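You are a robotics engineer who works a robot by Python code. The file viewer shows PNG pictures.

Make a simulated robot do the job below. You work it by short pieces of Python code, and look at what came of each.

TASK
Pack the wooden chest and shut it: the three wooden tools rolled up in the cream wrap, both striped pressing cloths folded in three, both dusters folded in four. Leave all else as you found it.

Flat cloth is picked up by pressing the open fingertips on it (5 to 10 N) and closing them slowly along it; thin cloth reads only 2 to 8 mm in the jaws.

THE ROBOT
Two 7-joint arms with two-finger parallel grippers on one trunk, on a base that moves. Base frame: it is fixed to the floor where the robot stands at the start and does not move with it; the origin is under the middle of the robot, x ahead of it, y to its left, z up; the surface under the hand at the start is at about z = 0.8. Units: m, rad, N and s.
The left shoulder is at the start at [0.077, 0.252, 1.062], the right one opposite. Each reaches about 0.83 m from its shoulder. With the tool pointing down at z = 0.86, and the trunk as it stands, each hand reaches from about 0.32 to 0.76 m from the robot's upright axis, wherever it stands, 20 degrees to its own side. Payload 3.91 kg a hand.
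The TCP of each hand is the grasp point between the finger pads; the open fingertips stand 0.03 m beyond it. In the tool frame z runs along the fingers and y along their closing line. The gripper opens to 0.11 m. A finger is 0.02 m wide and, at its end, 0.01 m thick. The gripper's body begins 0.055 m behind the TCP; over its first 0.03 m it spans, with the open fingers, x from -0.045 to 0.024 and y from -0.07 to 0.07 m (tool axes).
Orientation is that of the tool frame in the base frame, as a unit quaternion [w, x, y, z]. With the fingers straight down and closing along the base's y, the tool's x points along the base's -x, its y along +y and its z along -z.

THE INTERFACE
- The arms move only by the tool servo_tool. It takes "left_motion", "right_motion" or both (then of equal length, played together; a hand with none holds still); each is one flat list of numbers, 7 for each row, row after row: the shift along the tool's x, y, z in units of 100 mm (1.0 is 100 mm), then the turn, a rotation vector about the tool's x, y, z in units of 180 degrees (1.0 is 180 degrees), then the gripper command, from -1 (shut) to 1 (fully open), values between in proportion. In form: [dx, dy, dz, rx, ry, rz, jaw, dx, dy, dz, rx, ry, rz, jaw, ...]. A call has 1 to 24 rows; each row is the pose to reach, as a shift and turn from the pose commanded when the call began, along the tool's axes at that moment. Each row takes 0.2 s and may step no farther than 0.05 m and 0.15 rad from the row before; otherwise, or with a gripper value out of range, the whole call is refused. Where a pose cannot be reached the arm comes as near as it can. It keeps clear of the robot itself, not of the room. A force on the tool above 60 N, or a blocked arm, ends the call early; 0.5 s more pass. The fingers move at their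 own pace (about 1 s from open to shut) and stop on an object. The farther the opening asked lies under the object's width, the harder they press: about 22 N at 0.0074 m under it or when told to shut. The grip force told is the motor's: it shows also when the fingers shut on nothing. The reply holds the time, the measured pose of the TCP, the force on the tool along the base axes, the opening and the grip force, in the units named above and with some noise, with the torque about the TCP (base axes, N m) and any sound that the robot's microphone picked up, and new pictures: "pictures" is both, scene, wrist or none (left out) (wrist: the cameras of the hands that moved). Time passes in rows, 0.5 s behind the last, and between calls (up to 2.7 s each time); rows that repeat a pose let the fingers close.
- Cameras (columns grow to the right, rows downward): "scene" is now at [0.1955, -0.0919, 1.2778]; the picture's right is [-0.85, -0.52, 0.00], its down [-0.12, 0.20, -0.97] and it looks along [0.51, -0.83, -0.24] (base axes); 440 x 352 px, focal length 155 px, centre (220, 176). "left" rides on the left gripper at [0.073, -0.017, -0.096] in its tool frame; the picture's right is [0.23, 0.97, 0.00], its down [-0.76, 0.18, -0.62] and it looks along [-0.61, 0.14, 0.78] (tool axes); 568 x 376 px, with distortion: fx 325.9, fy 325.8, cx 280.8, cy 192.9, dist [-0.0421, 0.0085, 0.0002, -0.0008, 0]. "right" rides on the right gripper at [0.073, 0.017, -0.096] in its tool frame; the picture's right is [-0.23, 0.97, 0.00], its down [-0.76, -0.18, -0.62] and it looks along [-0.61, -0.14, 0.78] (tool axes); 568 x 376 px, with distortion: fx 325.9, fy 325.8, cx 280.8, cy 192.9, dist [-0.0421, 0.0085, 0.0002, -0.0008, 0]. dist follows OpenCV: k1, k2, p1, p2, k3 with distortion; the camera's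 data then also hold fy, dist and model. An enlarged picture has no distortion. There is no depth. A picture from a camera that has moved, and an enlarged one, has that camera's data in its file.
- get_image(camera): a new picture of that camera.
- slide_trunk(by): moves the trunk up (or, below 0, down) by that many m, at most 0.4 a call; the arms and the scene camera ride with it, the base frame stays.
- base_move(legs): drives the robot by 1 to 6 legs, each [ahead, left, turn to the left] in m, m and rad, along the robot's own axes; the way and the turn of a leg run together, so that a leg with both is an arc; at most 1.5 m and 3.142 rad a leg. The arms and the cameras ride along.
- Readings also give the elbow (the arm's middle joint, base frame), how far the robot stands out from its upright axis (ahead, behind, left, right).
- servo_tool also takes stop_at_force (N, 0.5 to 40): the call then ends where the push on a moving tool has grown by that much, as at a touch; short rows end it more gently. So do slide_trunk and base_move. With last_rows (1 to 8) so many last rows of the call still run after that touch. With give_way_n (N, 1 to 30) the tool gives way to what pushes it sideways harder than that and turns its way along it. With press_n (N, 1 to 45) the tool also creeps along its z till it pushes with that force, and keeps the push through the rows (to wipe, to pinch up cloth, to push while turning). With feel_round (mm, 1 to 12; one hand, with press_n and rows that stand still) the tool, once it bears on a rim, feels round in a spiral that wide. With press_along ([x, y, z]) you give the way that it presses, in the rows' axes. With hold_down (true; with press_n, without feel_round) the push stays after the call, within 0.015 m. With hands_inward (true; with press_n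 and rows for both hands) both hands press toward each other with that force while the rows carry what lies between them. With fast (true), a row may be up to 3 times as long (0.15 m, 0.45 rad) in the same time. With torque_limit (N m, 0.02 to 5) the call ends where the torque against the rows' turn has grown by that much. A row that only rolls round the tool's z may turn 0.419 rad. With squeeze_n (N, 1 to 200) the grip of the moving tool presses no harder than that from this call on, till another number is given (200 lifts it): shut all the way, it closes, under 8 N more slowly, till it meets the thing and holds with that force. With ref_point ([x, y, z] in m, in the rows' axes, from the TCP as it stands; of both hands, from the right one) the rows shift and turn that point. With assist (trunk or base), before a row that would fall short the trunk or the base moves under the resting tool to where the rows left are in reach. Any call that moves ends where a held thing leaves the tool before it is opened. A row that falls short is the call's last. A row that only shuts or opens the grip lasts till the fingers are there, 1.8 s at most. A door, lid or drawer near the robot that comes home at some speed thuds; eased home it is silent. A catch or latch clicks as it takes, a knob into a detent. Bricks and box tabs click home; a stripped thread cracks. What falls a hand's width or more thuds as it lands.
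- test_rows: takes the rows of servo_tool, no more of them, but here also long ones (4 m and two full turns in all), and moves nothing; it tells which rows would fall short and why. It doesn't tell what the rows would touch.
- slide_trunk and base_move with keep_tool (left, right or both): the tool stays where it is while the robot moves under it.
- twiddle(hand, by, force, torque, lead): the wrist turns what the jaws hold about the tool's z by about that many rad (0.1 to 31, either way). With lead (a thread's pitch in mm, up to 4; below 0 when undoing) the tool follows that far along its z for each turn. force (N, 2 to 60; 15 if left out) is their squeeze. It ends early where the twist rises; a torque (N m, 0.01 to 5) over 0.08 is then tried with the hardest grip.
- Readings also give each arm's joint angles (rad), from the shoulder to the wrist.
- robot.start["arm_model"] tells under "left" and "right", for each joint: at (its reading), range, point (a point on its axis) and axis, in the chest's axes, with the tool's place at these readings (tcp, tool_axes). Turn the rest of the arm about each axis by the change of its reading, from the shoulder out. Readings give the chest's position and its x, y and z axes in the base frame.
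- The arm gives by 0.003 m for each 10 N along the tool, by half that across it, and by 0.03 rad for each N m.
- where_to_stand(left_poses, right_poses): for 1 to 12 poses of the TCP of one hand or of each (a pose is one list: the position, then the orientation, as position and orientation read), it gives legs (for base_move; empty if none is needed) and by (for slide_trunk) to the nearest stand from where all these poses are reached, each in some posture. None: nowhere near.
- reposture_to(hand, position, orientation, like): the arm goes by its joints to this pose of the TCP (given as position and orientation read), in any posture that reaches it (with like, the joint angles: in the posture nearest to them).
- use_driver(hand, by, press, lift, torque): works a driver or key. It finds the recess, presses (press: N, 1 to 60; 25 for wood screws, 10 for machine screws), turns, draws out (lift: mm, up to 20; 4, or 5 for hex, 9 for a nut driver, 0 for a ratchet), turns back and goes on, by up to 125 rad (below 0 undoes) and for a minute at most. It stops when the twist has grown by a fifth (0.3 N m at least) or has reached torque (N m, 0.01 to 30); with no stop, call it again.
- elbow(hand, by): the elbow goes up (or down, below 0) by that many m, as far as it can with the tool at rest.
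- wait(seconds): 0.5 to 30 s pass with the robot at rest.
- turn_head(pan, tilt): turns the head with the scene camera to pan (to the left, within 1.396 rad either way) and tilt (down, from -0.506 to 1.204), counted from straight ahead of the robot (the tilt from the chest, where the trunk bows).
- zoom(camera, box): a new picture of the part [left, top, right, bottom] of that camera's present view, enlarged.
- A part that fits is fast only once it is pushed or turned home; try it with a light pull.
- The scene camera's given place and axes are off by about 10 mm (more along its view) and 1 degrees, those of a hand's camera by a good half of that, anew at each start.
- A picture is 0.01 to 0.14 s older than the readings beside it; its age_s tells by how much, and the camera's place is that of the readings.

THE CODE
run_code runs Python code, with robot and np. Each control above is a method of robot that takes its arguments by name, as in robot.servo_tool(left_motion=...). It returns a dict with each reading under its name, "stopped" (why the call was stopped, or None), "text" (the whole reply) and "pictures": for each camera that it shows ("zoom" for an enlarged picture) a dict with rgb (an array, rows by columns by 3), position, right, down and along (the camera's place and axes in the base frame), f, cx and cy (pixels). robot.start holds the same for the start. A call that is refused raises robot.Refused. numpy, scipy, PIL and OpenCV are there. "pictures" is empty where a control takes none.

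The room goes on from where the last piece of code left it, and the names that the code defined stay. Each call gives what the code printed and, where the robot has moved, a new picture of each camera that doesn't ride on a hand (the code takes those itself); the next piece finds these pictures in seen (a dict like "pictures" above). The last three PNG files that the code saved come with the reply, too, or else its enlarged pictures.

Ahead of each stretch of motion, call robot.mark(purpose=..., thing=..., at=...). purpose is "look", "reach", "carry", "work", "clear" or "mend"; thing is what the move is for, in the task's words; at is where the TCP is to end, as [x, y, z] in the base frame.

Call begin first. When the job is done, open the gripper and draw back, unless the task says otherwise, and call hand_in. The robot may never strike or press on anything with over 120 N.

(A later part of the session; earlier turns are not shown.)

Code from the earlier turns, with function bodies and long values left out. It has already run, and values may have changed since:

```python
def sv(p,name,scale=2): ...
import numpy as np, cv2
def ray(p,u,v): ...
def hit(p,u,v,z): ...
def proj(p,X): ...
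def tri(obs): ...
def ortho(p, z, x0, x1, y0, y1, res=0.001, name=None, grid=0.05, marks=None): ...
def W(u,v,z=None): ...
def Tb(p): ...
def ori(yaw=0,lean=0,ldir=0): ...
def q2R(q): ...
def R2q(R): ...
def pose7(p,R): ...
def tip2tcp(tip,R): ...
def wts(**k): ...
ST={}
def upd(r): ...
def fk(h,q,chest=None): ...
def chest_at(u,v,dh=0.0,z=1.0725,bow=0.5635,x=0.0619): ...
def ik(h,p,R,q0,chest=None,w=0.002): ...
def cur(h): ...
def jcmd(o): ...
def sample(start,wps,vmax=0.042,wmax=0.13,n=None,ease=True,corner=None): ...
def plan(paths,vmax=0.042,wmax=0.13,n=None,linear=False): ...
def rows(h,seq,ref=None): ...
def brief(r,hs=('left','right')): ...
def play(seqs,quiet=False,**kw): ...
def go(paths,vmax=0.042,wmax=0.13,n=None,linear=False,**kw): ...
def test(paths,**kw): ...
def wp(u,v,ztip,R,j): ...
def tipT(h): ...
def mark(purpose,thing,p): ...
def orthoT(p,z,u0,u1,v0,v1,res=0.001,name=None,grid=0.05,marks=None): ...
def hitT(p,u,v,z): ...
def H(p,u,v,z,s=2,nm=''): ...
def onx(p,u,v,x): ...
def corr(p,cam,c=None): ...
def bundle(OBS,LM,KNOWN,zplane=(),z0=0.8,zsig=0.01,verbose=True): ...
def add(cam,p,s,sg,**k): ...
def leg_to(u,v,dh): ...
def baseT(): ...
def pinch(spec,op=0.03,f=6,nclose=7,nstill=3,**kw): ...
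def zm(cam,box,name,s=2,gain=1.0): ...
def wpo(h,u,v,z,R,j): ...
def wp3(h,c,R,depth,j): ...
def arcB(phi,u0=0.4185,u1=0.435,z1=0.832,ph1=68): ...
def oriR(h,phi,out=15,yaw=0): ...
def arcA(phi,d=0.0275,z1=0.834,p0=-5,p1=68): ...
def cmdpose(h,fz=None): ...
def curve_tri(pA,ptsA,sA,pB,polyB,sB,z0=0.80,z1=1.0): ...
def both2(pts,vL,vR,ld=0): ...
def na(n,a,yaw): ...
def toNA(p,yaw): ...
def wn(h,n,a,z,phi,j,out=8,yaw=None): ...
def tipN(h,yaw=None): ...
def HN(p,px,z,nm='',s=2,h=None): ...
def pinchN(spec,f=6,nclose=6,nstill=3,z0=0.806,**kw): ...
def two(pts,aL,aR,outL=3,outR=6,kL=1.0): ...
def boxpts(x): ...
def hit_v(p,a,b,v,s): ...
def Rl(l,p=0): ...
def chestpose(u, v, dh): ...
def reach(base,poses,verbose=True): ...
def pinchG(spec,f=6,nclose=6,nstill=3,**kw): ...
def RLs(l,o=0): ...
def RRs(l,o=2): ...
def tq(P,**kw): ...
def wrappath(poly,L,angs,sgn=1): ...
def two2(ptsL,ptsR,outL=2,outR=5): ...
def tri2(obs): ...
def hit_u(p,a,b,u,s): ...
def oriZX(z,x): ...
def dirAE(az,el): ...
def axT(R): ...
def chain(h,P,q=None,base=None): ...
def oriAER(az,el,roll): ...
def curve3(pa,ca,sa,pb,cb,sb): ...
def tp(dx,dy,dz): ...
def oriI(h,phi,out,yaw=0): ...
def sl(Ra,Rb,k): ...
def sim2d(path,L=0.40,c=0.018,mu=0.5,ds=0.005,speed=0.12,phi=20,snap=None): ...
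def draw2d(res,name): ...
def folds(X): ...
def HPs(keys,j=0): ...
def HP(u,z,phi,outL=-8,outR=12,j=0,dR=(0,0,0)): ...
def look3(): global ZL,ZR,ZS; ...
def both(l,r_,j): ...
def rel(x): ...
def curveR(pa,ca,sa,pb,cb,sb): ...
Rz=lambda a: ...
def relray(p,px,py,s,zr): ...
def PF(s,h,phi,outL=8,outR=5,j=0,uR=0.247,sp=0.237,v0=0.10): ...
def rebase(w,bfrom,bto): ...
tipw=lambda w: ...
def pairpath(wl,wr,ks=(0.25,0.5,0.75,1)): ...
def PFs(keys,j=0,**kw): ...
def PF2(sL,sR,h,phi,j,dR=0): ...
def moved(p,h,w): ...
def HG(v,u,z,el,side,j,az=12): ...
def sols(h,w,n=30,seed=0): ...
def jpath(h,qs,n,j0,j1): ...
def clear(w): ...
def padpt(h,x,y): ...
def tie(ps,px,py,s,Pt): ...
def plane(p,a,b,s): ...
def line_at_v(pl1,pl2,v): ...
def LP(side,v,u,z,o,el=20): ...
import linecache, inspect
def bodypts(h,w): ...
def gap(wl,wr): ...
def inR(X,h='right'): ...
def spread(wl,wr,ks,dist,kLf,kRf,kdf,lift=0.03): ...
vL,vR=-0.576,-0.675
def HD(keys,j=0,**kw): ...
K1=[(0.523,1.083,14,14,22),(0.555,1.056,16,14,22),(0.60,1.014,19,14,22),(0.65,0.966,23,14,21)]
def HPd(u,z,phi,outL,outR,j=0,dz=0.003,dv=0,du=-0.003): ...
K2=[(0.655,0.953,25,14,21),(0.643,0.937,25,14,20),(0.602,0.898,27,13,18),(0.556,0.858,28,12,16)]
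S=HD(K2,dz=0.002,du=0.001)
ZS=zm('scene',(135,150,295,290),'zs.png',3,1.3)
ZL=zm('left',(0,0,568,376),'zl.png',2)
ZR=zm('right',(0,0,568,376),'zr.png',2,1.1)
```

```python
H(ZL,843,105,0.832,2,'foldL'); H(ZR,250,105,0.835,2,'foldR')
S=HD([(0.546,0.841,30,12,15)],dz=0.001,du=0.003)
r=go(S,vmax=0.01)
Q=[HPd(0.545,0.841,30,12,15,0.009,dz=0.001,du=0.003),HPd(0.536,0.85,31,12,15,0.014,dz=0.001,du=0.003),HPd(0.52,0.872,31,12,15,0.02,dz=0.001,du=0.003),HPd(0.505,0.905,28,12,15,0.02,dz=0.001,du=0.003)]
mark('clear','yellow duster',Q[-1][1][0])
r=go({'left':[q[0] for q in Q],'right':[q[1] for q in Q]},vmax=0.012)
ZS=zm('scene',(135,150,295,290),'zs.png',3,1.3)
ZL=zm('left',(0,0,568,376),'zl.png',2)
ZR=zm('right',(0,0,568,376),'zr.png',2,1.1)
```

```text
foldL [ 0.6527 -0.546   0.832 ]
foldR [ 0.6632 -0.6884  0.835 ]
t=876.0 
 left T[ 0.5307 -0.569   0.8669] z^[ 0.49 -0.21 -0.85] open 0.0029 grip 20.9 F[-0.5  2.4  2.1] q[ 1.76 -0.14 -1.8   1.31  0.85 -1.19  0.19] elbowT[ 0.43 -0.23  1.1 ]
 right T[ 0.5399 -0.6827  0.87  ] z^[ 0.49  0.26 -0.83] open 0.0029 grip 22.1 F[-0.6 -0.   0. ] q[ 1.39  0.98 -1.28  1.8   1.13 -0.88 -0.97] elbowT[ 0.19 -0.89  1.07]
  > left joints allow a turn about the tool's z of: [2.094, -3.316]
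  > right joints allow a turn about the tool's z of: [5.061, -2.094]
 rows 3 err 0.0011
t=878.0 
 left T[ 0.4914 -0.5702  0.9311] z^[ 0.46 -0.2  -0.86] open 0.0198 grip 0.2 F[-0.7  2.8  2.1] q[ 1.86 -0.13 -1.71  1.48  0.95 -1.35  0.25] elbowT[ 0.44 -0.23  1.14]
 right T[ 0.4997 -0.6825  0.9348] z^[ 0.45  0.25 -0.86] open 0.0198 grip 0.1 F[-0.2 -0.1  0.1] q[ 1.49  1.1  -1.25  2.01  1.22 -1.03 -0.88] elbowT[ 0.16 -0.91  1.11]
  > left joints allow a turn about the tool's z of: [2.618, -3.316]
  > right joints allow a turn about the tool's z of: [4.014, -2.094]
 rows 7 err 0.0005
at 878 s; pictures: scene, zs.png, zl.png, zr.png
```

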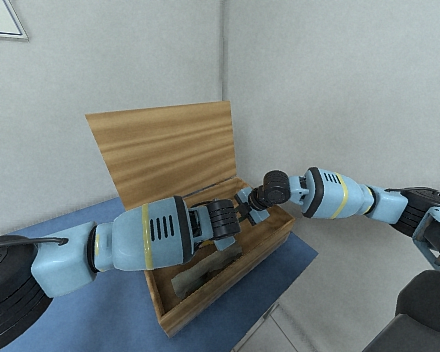

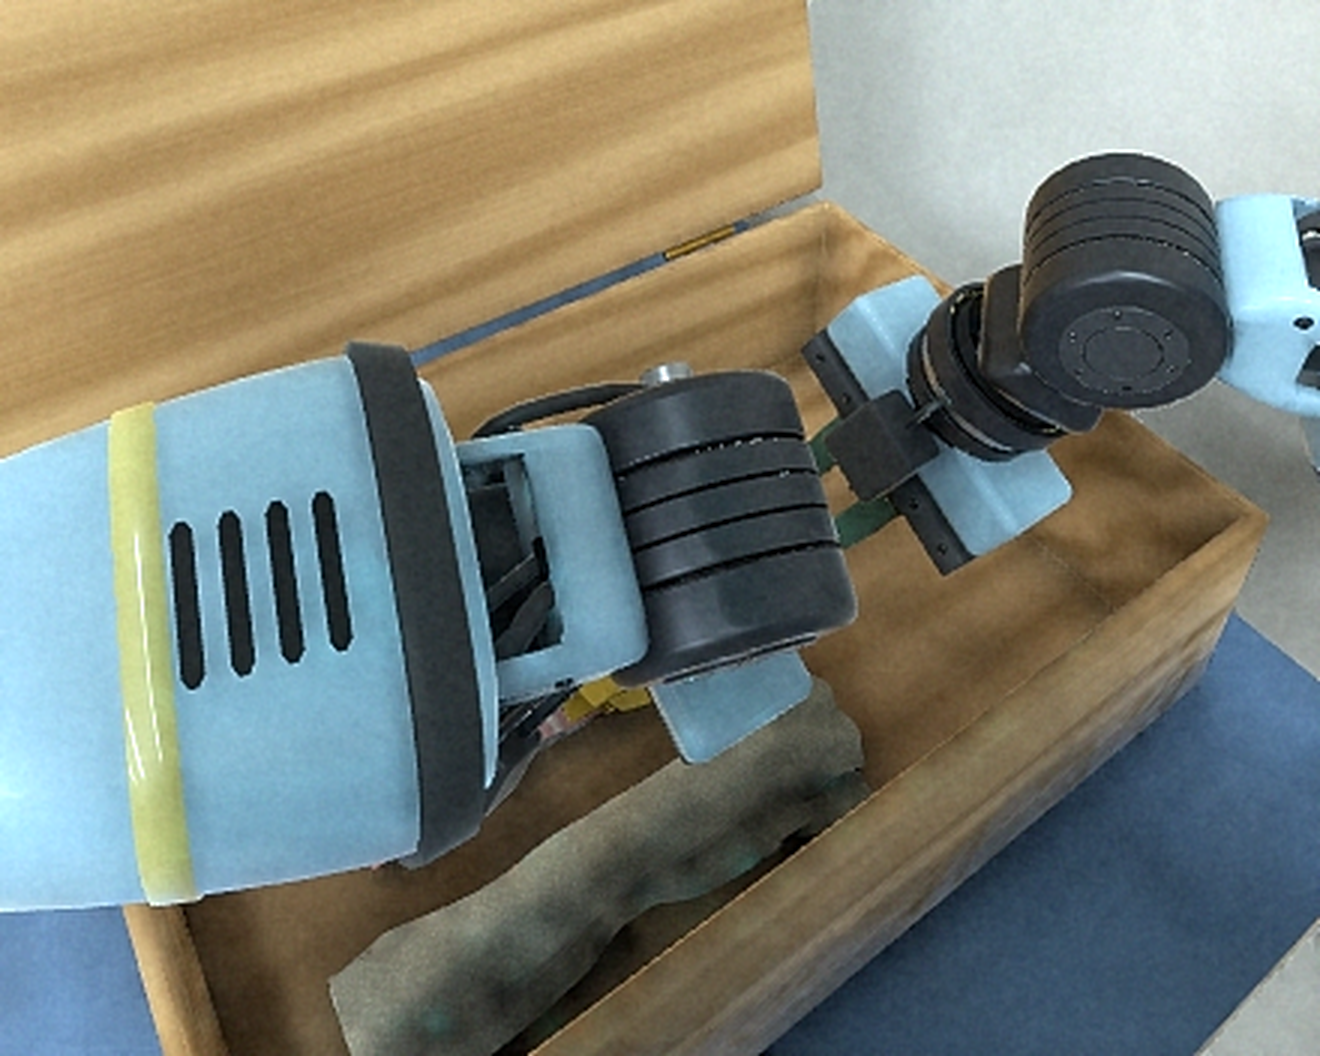

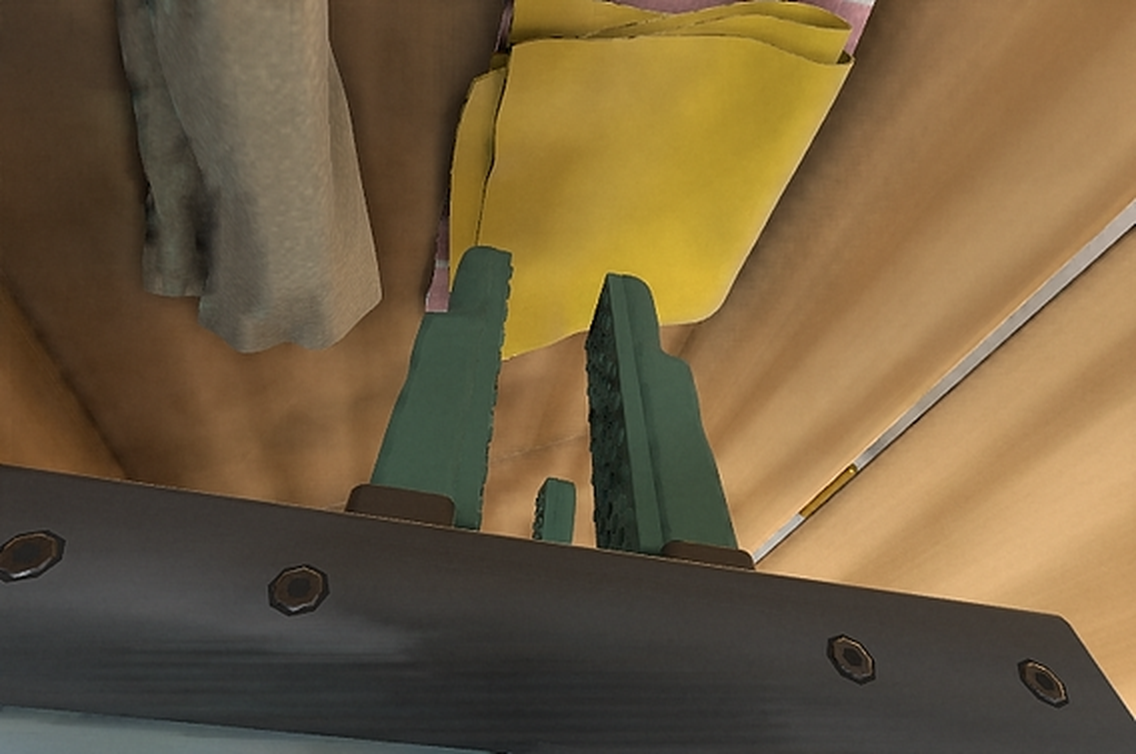

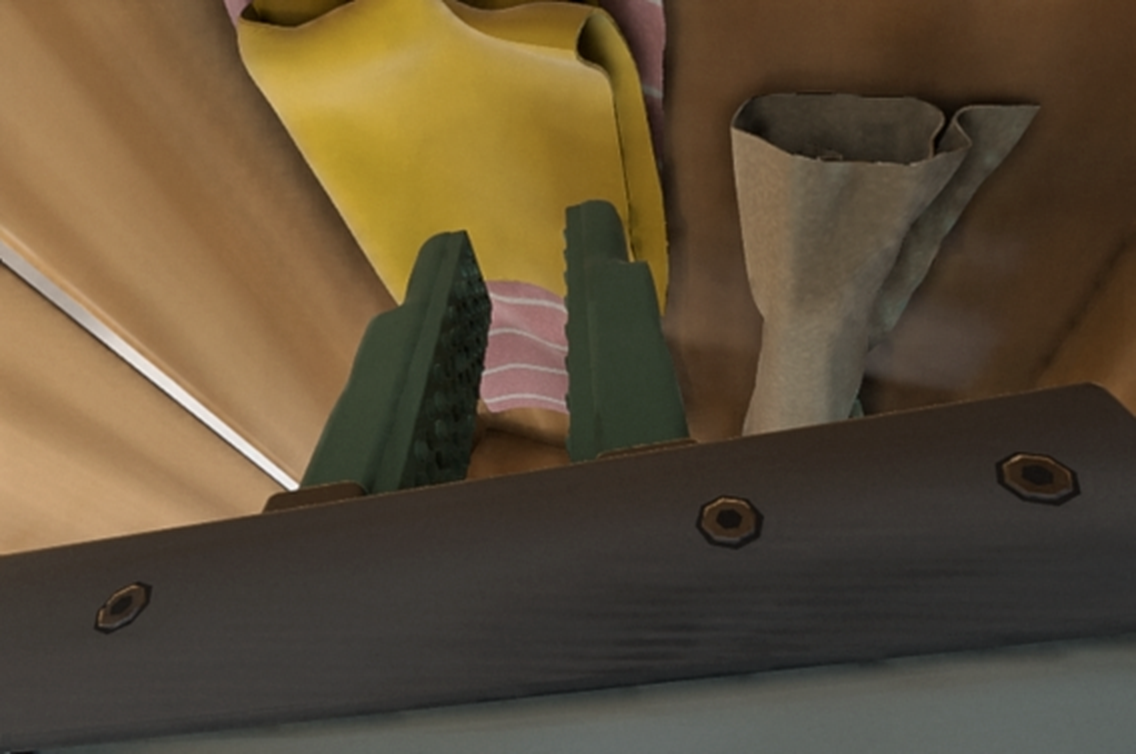

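```python
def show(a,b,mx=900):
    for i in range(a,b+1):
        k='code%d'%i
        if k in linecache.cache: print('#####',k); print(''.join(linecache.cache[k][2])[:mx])
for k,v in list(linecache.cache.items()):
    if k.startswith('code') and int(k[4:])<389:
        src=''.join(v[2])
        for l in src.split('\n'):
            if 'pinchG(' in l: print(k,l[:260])
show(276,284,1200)
```

```text
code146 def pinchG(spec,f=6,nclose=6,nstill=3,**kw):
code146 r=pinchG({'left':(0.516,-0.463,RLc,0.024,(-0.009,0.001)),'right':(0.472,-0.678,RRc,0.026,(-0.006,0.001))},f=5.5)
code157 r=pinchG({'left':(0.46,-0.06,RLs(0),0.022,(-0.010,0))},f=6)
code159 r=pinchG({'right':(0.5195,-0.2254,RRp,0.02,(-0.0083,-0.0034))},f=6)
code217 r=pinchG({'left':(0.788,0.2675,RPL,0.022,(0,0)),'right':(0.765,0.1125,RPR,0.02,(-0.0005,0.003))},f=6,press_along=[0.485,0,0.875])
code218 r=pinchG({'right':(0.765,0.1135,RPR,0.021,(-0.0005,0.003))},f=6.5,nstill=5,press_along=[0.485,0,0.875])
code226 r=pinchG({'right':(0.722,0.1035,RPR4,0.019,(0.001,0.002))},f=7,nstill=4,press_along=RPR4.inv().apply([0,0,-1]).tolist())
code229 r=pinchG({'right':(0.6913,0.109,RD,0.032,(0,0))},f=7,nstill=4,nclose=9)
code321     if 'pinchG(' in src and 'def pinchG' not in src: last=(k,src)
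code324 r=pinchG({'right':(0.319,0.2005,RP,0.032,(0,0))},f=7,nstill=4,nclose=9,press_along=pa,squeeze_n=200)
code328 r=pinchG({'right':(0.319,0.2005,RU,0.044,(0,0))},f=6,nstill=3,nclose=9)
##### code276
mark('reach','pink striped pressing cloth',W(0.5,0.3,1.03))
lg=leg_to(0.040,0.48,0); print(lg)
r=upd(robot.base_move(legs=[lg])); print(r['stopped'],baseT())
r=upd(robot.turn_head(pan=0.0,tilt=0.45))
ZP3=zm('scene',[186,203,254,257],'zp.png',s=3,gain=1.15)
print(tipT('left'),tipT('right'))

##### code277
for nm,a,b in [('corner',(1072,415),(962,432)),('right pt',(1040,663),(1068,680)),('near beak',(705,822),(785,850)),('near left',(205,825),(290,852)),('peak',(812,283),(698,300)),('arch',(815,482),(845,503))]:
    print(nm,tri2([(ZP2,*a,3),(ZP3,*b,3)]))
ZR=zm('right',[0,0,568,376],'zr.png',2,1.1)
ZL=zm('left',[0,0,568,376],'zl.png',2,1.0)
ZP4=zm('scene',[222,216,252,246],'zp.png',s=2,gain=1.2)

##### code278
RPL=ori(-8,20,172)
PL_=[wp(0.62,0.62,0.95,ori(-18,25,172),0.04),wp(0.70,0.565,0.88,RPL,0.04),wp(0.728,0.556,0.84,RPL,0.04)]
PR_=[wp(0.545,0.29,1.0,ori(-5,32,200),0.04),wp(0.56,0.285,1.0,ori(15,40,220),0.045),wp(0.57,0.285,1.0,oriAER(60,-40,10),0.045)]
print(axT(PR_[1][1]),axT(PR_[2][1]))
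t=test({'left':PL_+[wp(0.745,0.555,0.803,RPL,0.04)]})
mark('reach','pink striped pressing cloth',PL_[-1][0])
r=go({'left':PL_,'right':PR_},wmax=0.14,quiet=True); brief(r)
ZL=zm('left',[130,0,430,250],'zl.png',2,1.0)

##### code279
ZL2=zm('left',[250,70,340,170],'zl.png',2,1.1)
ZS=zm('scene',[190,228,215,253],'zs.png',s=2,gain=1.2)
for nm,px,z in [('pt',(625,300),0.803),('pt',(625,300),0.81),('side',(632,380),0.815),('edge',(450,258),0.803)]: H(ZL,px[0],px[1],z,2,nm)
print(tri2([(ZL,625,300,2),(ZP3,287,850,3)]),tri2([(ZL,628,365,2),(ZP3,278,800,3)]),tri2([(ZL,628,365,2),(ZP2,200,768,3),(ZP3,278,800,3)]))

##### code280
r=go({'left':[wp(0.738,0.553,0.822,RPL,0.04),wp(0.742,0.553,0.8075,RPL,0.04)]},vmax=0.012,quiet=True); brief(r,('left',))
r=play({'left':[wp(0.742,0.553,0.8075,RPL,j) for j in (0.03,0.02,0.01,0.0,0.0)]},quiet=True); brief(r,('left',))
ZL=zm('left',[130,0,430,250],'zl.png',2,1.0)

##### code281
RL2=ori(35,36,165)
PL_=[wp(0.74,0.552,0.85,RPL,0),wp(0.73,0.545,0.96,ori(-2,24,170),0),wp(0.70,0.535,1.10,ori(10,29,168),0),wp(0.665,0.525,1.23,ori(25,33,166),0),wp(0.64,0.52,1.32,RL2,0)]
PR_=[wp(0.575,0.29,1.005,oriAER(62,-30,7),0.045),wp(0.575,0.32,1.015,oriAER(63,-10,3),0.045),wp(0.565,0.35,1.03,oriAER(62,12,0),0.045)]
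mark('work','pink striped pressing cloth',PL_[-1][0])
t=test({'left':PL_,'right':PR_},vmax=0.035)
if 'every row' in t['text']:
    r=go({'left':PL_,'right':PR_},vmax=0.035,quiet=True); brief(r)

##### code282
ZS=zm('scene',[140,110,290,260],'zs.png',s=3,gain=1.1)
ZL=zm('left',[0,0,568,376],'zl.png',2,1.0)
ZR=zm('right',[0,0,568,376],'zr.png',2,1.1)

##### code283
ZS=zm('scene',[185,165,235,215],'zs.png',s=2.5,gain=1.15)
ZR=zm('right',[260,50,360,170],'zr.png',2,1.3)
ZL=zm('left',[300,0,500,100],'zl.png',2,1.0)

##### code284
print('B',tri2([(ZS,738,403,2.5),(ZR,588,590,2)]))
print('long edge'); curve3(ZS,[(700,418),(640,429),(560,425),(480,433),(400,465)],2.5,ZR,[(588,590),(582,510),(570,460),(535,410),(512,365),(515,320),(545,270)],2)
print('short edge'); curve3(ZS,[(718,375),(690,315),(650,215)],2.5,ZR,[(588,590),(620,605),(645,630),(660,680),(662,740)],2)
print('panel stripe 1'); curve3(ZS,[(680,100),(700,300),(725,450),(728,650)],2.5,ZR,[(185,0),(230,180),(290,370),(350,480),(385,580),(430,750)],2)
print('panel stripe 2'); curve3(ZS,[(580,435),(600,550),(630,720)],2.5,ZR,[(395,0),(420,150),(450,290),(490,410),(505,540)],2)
at 878 s; pictures: none, as the robot has not moved
```

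```python
BG=(-0.32,0.56,0.0); b1=(*baseT()[0],baseT()[1])
tl_=wp(0.20,0.66,1.02,oriR('left',8,4),0.012); tr_=wp(0.20,0.46,1.02,oriR('right',8,4),0.012)
wl,wr=rebase(tl_,b1,BG),rebase(tr_,b1,BG); print(tipw(wl),tipw(wr))
P={'left':[wp(0.505,-0.555,0.975,oriR('left',22,10),0.018),wp(0.53,-0.44,1.015,oriR('left',14,7,-5),0.014),wl],'right':[wp(0.51,-0.66,0.975,oriR('right',22,12),0.018),wp(0.52,-0.59,1.015,oriR('right',14,7,-5),0.014),wr]}
t=test(P,vmax=0.03)
if 'every row' in t['text']:
    mark('clear','yellow duster',wr[0])
    r=go(P,vmax=0.03)
    ZS=zm('scene',(135,170,295,310),'zs.png',3,1.3)
```

```text
[ 0.56629898 -0.33342459  1.02      ] [ 0.53432274 -0.53085184  1.02      ]
N 11 every row is in reach
t=881.2 
 left T[ 0.5623 -0.3303  1.048 ] z^[ 0.13 -0.1  -0.99] open 0.0122 grip 0.0 F[-0.5  4.1  2.7] q[ 2.    0.51 -1.44  1.72  1.52 -1.59 -0.36] elbowT[ 0.45 -0.02  1.19]
 right T[ 0.5289 -0.5323  1.0495] z^[ 0.15  0.05 -0.99] open 0.0120 grip 0.1 F[-0.2 -0.4 -0.4] q[ 1.87  0.51 -1.28  1.74  1.43 -1.71 -0.38] elbowT[ 0.33 -0.79  1.16]
  > left joints allow a turn about the tool's z of: [2.618, -3.316]
  > right joints allow a turn about the tool's z of: [3.491, -2.618]
 rows 11 err 0.0017
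at 881 s; pictures: scene, zs.png
```

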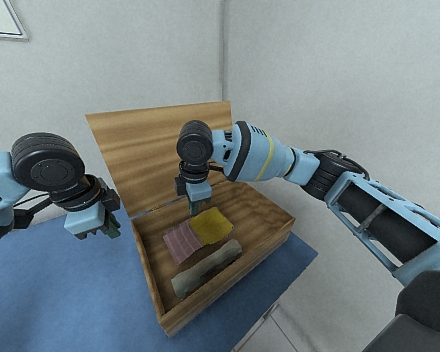

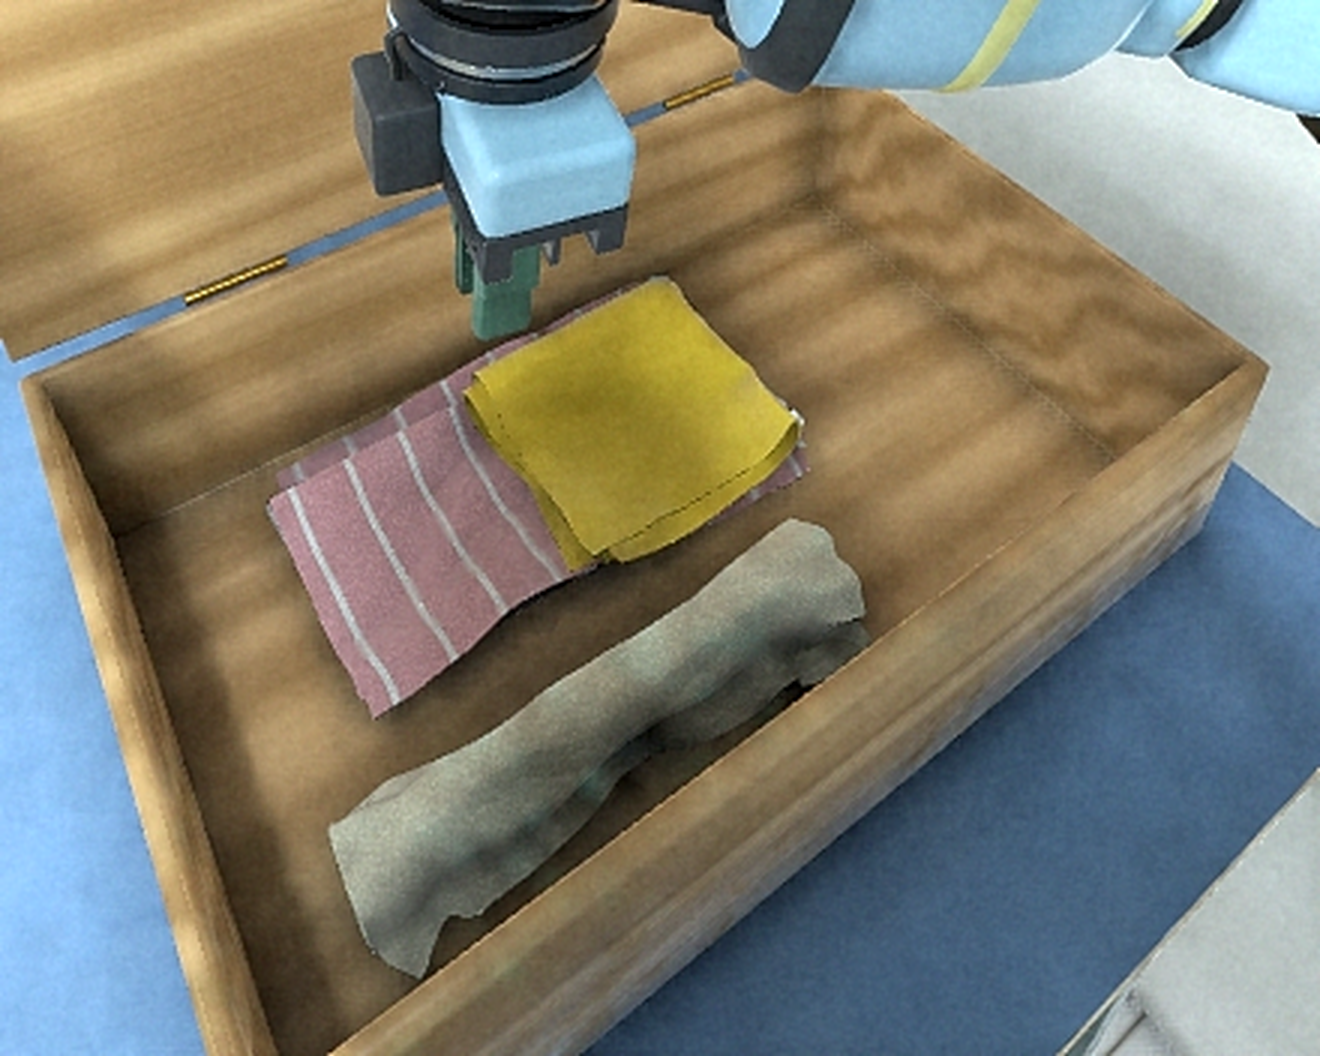

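```python
ZYdone=ZS
mark('look','green duster',wr[0])
r=upd(robot.turn_head(pan=1.39,tilt=0.7))
PS=corr(r['pictures']['scene'],'scene'); q=dict(PS); 
import cv2
img=cv2.resize(PS['rgb'],None,fx=3,fy=3,interpolation=cv2.INTER_CUBIC).copy()
def proj(p,X):
    d=W(*X)-np.array(p['position']); z=d@np.array(p['along']); return (p['cx']+p['f']*(d@np.array(p['right']))/z, p['cy']+p['f']*(d@np.array(p['down']))/z, z)
for a in np.linspace(0,2*np.pi,60):
    x,y,z=proj(PS,(-0.32+0.4*np.cos(a),0.56+0.4*np.sin(a),0))
    if z>0: cv2.circle(img,(int(3*x),int(3*y)),3,(255,0,0),-1)
from PIL import Image; Image.fromarray(img).save('a.png')
```

```text
at 883 s; pictures: scene, a.png
```

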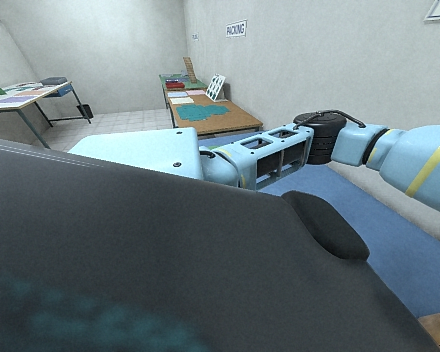

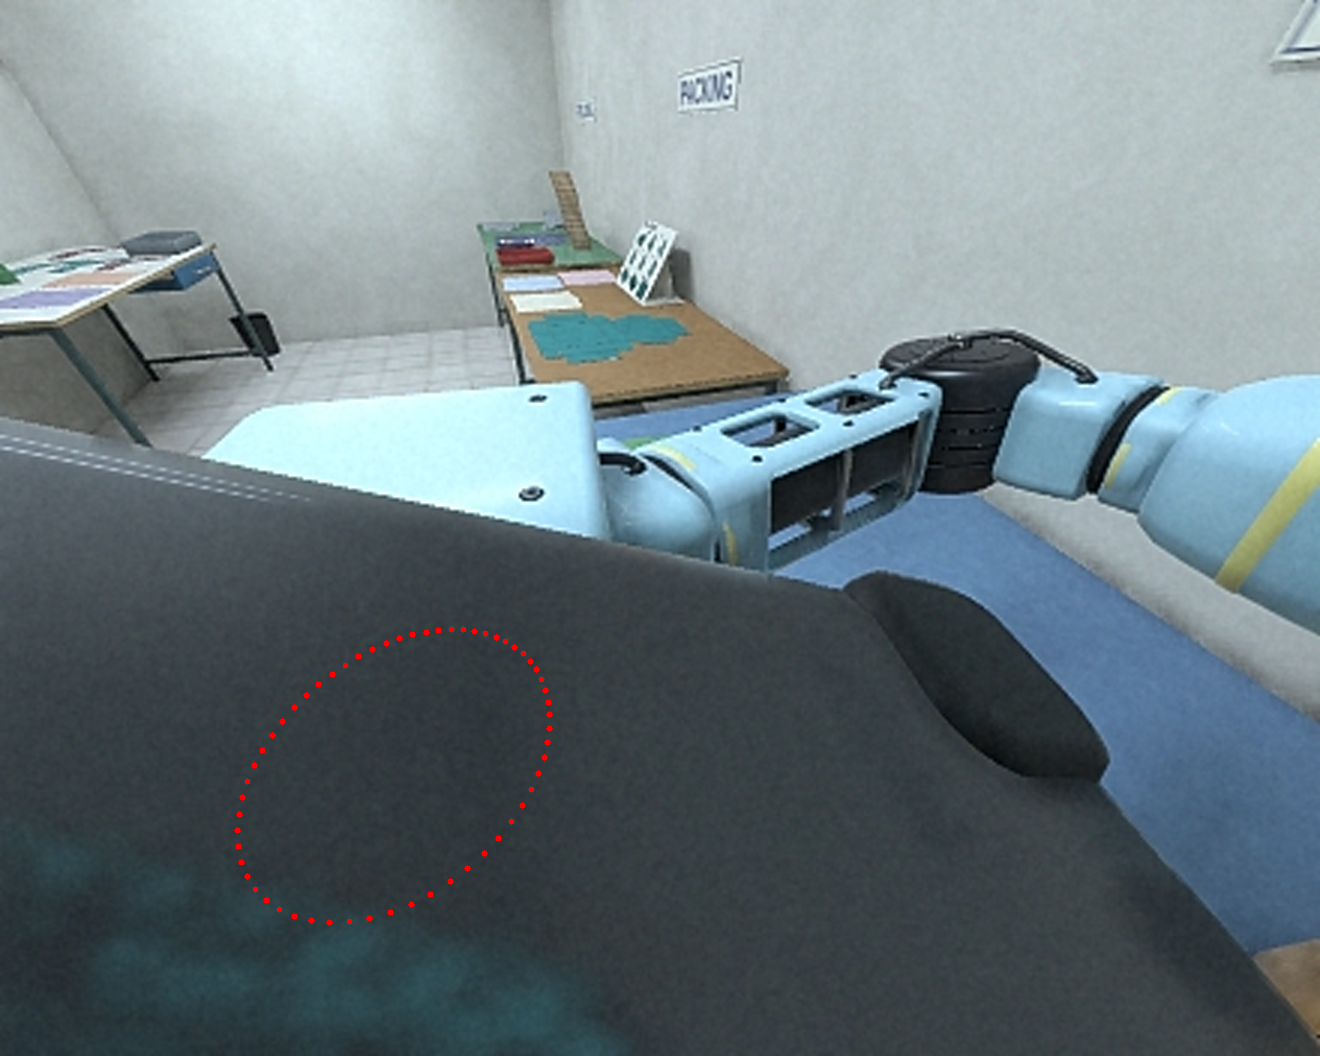

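```python
H(PS,60,325,0.8,3,'other table corner');H(PS,215,245,0.8,3,'other table far corner'); H(PS,535,383,0.8,3,'side table')
ZR=zm('right',(0,0,568,376),'zr.png',2,1.1)
img=cv2.resize(ZR['rgb'],None,fx=2,fy=2,interpolation=cv2.INTER_CUBIC).copy()
for a in np.linspace(0,2*np.pi,60):
    x,y,z=proj(ZR,(-0.32+0.4*np.cos(a),0.56+0.4*np.sin(a),0))
    if z>0: cv2.circle(img,(int(2*x),int(2*y)),3,(255,0,0),-1)
Image.fromarray(img).save('zr.png')
```

```text
other table corner [-1.3094  2.0576  0.8   ]
other table far corner [-1.3562  3.6928  0.8   ]
side table [0.2276 1.0682 0.8   ]
at 883 s; pictures: zr.png
```

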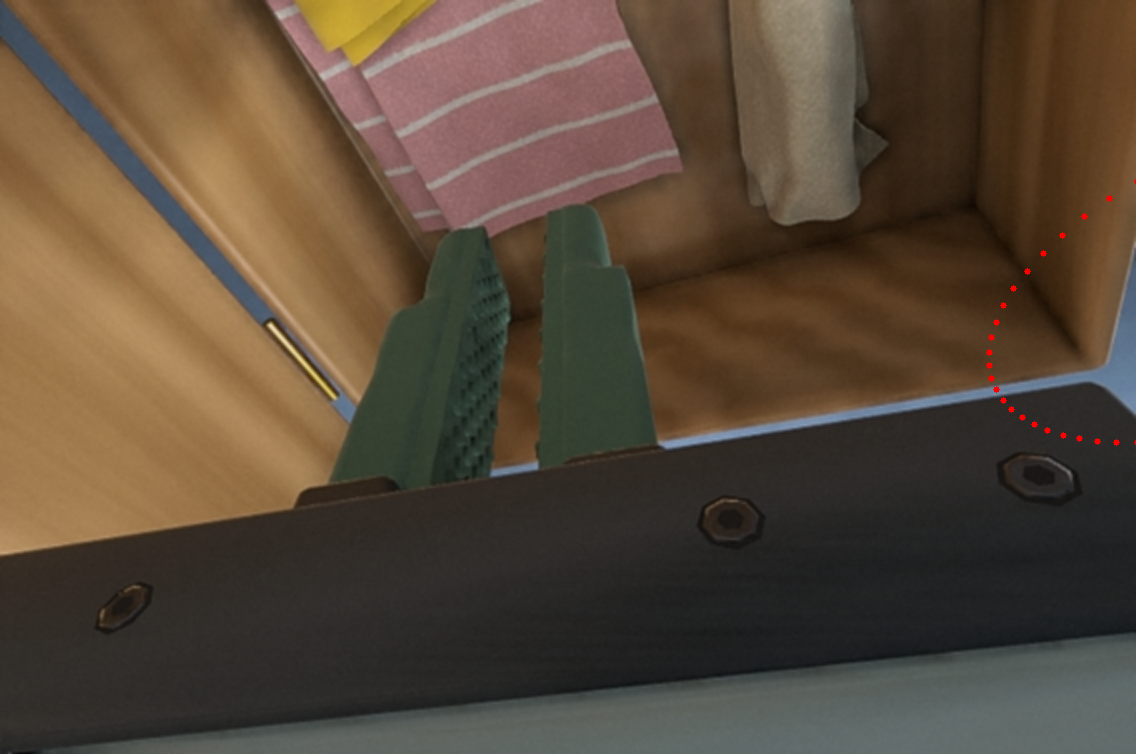

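```python
mark('reach','green duster',tr_[0])
r=upd(robot.turn_head(pan=0.0,tilt=0.6))
lg=leg_to(*BG); print(lg)
r=upd(robot.base_move(legs=[lg])); print(r['stopped'],baseT(),tipT('left'),tipT('right'))
ch=chestpose(*baseT()[0],baseT()[1])
ZS=zm('scene',(140,170,300,290),'zs.png',3,1.1)
ZL=zm('left',(0,0,568,376),'zl.png',2)
ZR=zm('right',(0,0,568,376),'zr.png',2,1.1)
```

```text
[-0.42942876544832703, 0.8786747970632418, 0.16023108704458408]
None (array([-0.311,  0.556]), -0.8) [0.21068494 0.6484793  1.01868979] [0.20689679 0.44836443 1.02019018]
at 893 s; pictures: scene, zs.png, zl.png, zr.png
```

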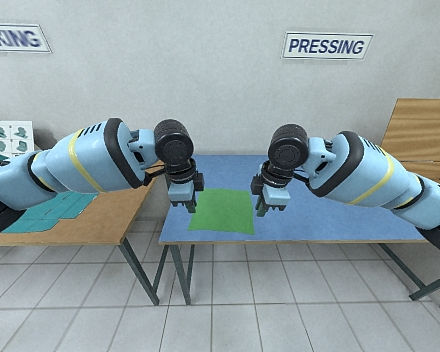

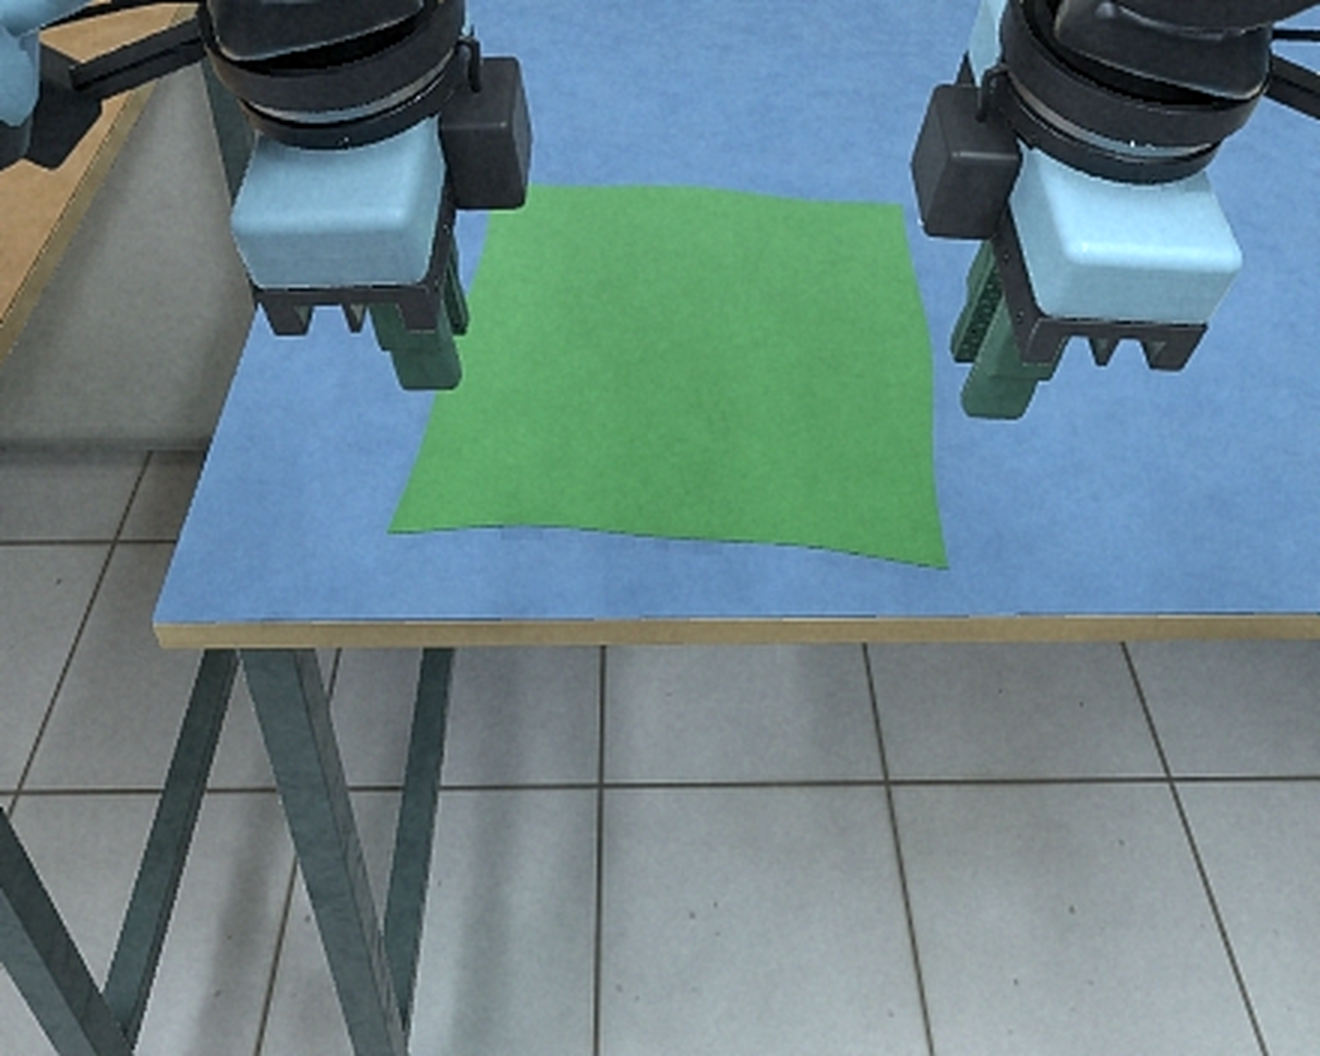

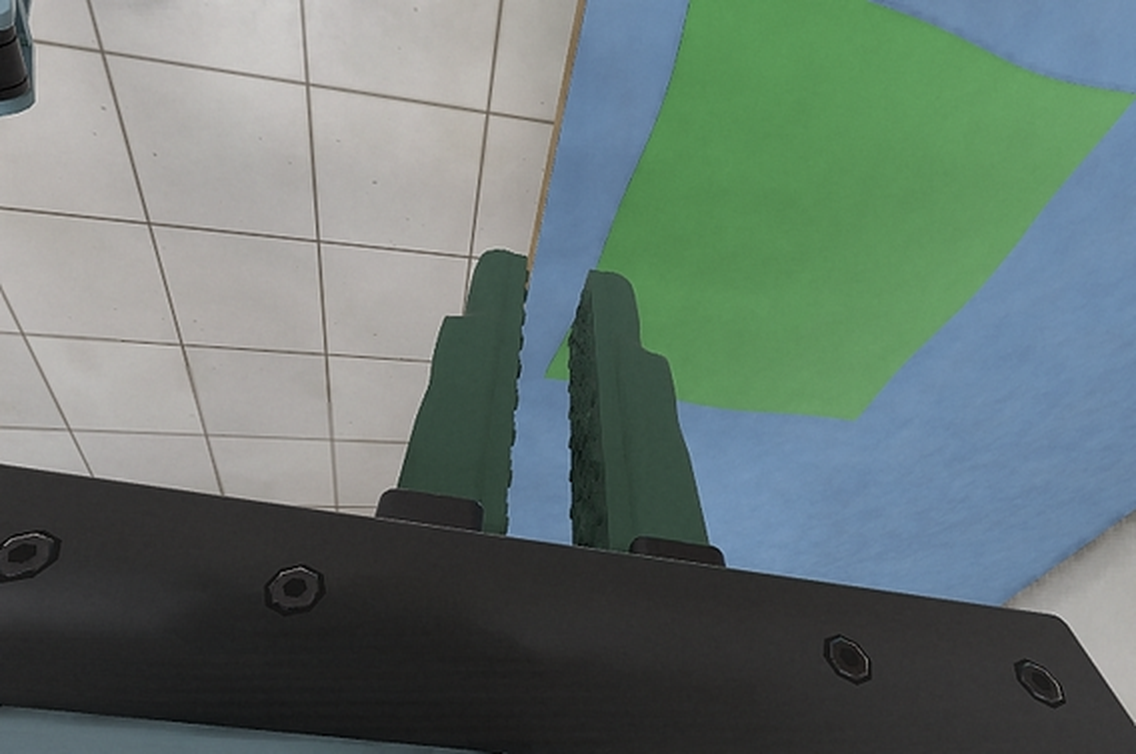

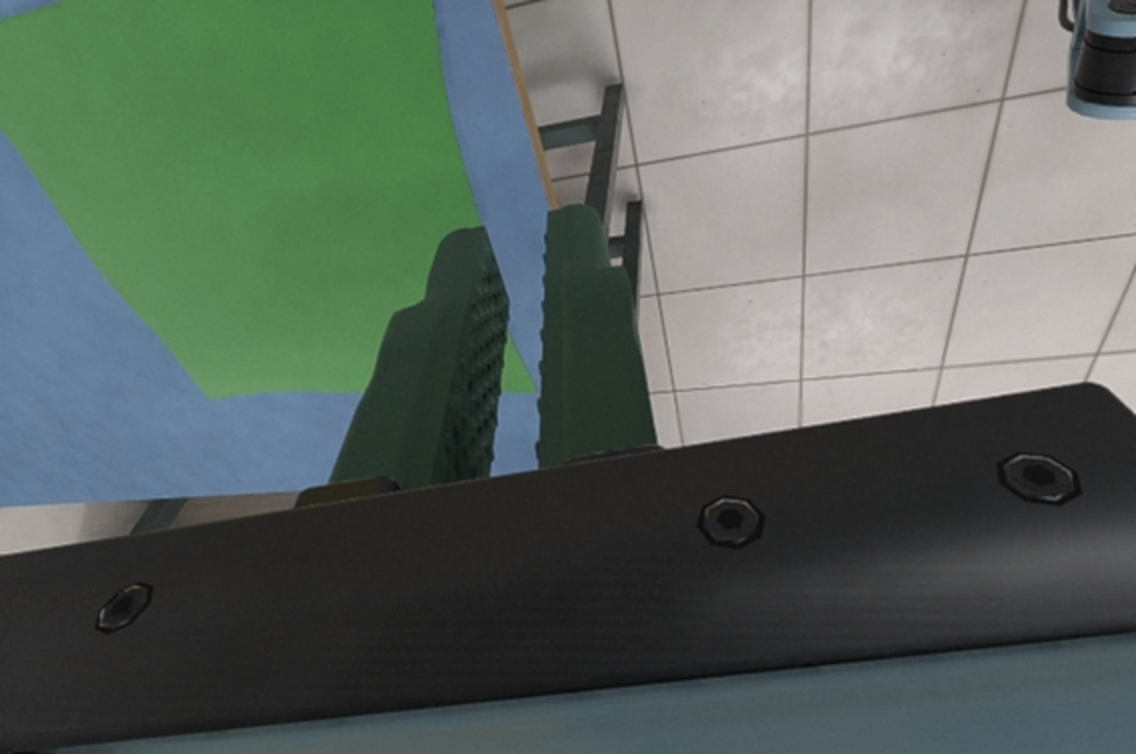

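```python
for nm,px in [('NL',(389,532)),('Nm1',(540,526)),('Nm2',(800,544)),('NR',(949,568)),('FR',(902,206)),('edge L',(156,621)),('edge',(390,620)),('edge',(950,614)),('edge',(1300,610)),('leg top',(316,650))]: H(ZS,*px,0.801,3,'S '+nm)
for nm,px in [('NR',(545,377)),('N',(688,0)),('N',(640,165)),('FL',(1134,94)),('FR',(858,418)),('edge',(586,0)),('edge',(533,255))]: H(ZL,*px,0.801,2,'L '+nm)
for nm,px in [('NL',(535,393)),('N',(433,0)),('N',(466,175)),('FL',(207,398)),('edge',(493,0)),('edge',(550,205))]: H(ZR,*px,0.801,2,'R '+nm)
```

```text
S NL [0.2971 0.7005 0.801 ]
S Nm1 [0.3015 0.6247 0.801 ]
S Nm2 [0.2923 0.4934 0.801 ]
S NR [0.2792 0.4207 0.801 ]
S FR [0.5574 0.4    0.801 ]
S edge L [0.2471 0.8014 0.801 ]
S edge [0.2486 0.6916 0.801 ]
S edge [0.2541 0.4249 0.801 ]
S edge [0.2578 0.2549 0.801 ]
S leg top [0.2331 0.7231 0.801 ]
L NR [0.2775 0.4251 0.801 ]
L N [0.2968 0.6752 0.801 ]
L N [0.2987 0.5927 0.801 ]
L FL [0.5727 0.6801 0.801 ]
L FR [0.5576 0.4056 0.801 ]
L edge [0.2485 0.666  0.801 ]
L edge [0.2494 0.5262 0.801 ]
R NL [0.3088 0.6968 0.801 ]
R N [0.2874 0.4329 0.801 ]
R N [0.3017 0.5195 0.801 ]
R FL [0.5927 0.6691 0.801 ]
R edge [0.259 0.439 0.801]
R edge [0.2584 0.5462 0.801 ]
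at 893 s; pictures: none, as the robot has not moved
```

```python
UL,UR=oriR('left',0,0),oriR('right',0,0)
P={'left':[wp(0.30,0.655,0.93,oriR('left',4,2),0.012),wp(0.352,0.655,0.84,UL,0.012),wp(0.357,0.655,0.809,UL,0.012)],
   'right':[wp(0.30,0.46,0.93,oriR('right',4,2),0.012),wp(0.348,0.462,0.843,UR,0.012),wp(0.353,0.462,0.812,UR,0.012)]}
t=test(P,vmax=0.03)
if 'every row' in t['text']:
    mark('reach','green duster',P['left'][-1][0])
    r=go(P,vmax=0.03)
    ZL=zm('left',(0,0,568,376),'zl.png',2)
    ZR=zm('right',(0,0,568,376),'zr.png',2,1.1)
```

```text
N 9 left hand would fall short: row 9 (row 9: the arm is stretched; short by 0.014 m and 0.0 rad; the last pose is in reach with the trunk moved by -0.05 m; with assist the robot looks for a place from which the rows are in reach)
right hand would fall short: row 9 (row 9: the arm is stretched; short by 0.02 m and 0.0 rad; the last pose is in reach with the trunk moved by -0.05 m; with assist the robot looks for a place from which the rows are in reach)
at 893 s; pictures: scene
```

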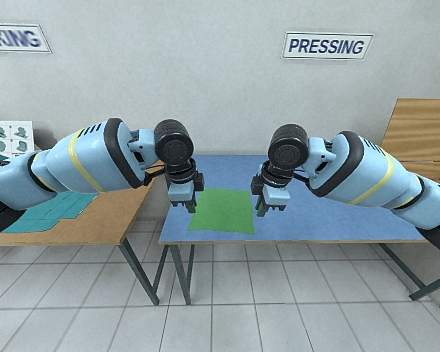

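```python
print({k:ST[k] for k in ST if 'chest' in k})
UL,UR=oriR('left',3,0),oriR('right',3,0)
P={'left':[wp(0.29,0.655,0.93,oriR('left',6,2),0.009),wp(0.336,0.655,0.84,UL,0.008),wp(0.340,0.655,0.809,UL,0.008)],
   'right':[wp(0.29,0.46,0.93,oriR('right',6,2),0.009),wp(0.332,0.462,0.843,UR,0.008),wp(0.336,0.462,0.812,UR,0.008)]}
t=test(P,vmax=0.03)
if 'every row' in t['text']:
    mark('reach','green duster',P['left'][-1][0])
    r=go(P,vmax=0.03)
    ZL=zm('left',(0,0,568,376),'zl.png',2)
    ZR=zm('right',(0,0,568,376),'zr.png',2,1.1)
```

```text
{'chest position': [-0.1732, 0.598, 1.1853], 'chest axes': [[0.907, -0.1755, -0.3828], [0.1899, 0.9818, -0.0001], [0.3759, -0.0726, 0.9238]]}
N 9 every row is in reach
t=895.4 
 left T[0.3388 0.6549 0.8392] z^[ 0.05 -0.   -1.  ] open 0.0097 grip 0.1 F[-1.1  4.1  2.7] q[ 1.71  0.09 -1.56  0.69  1.39 -1.33 -0.95] elbowT[0.07 0.81 1.1 ]
 right T[0.3349 0.4613 0.8417] z^[ 0.05  0.   -1.  ] open 0.0078 grip 0.1 F[-0.4 -0.4 -0.5] q[ 1.66  0.05 -1.4   0.66  1.24 -1.39 -0.97] elbowT[0.06 0.31 1.08]
  > left joints allow a turn about the tool's z of: [1.92, -4.014]
  > right joints allow a turn about the tool's z of: [4.014, -1.92]
 rows 9 err 0.0009
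at 895 s; pictures: scene, zl.png, zr.png
```

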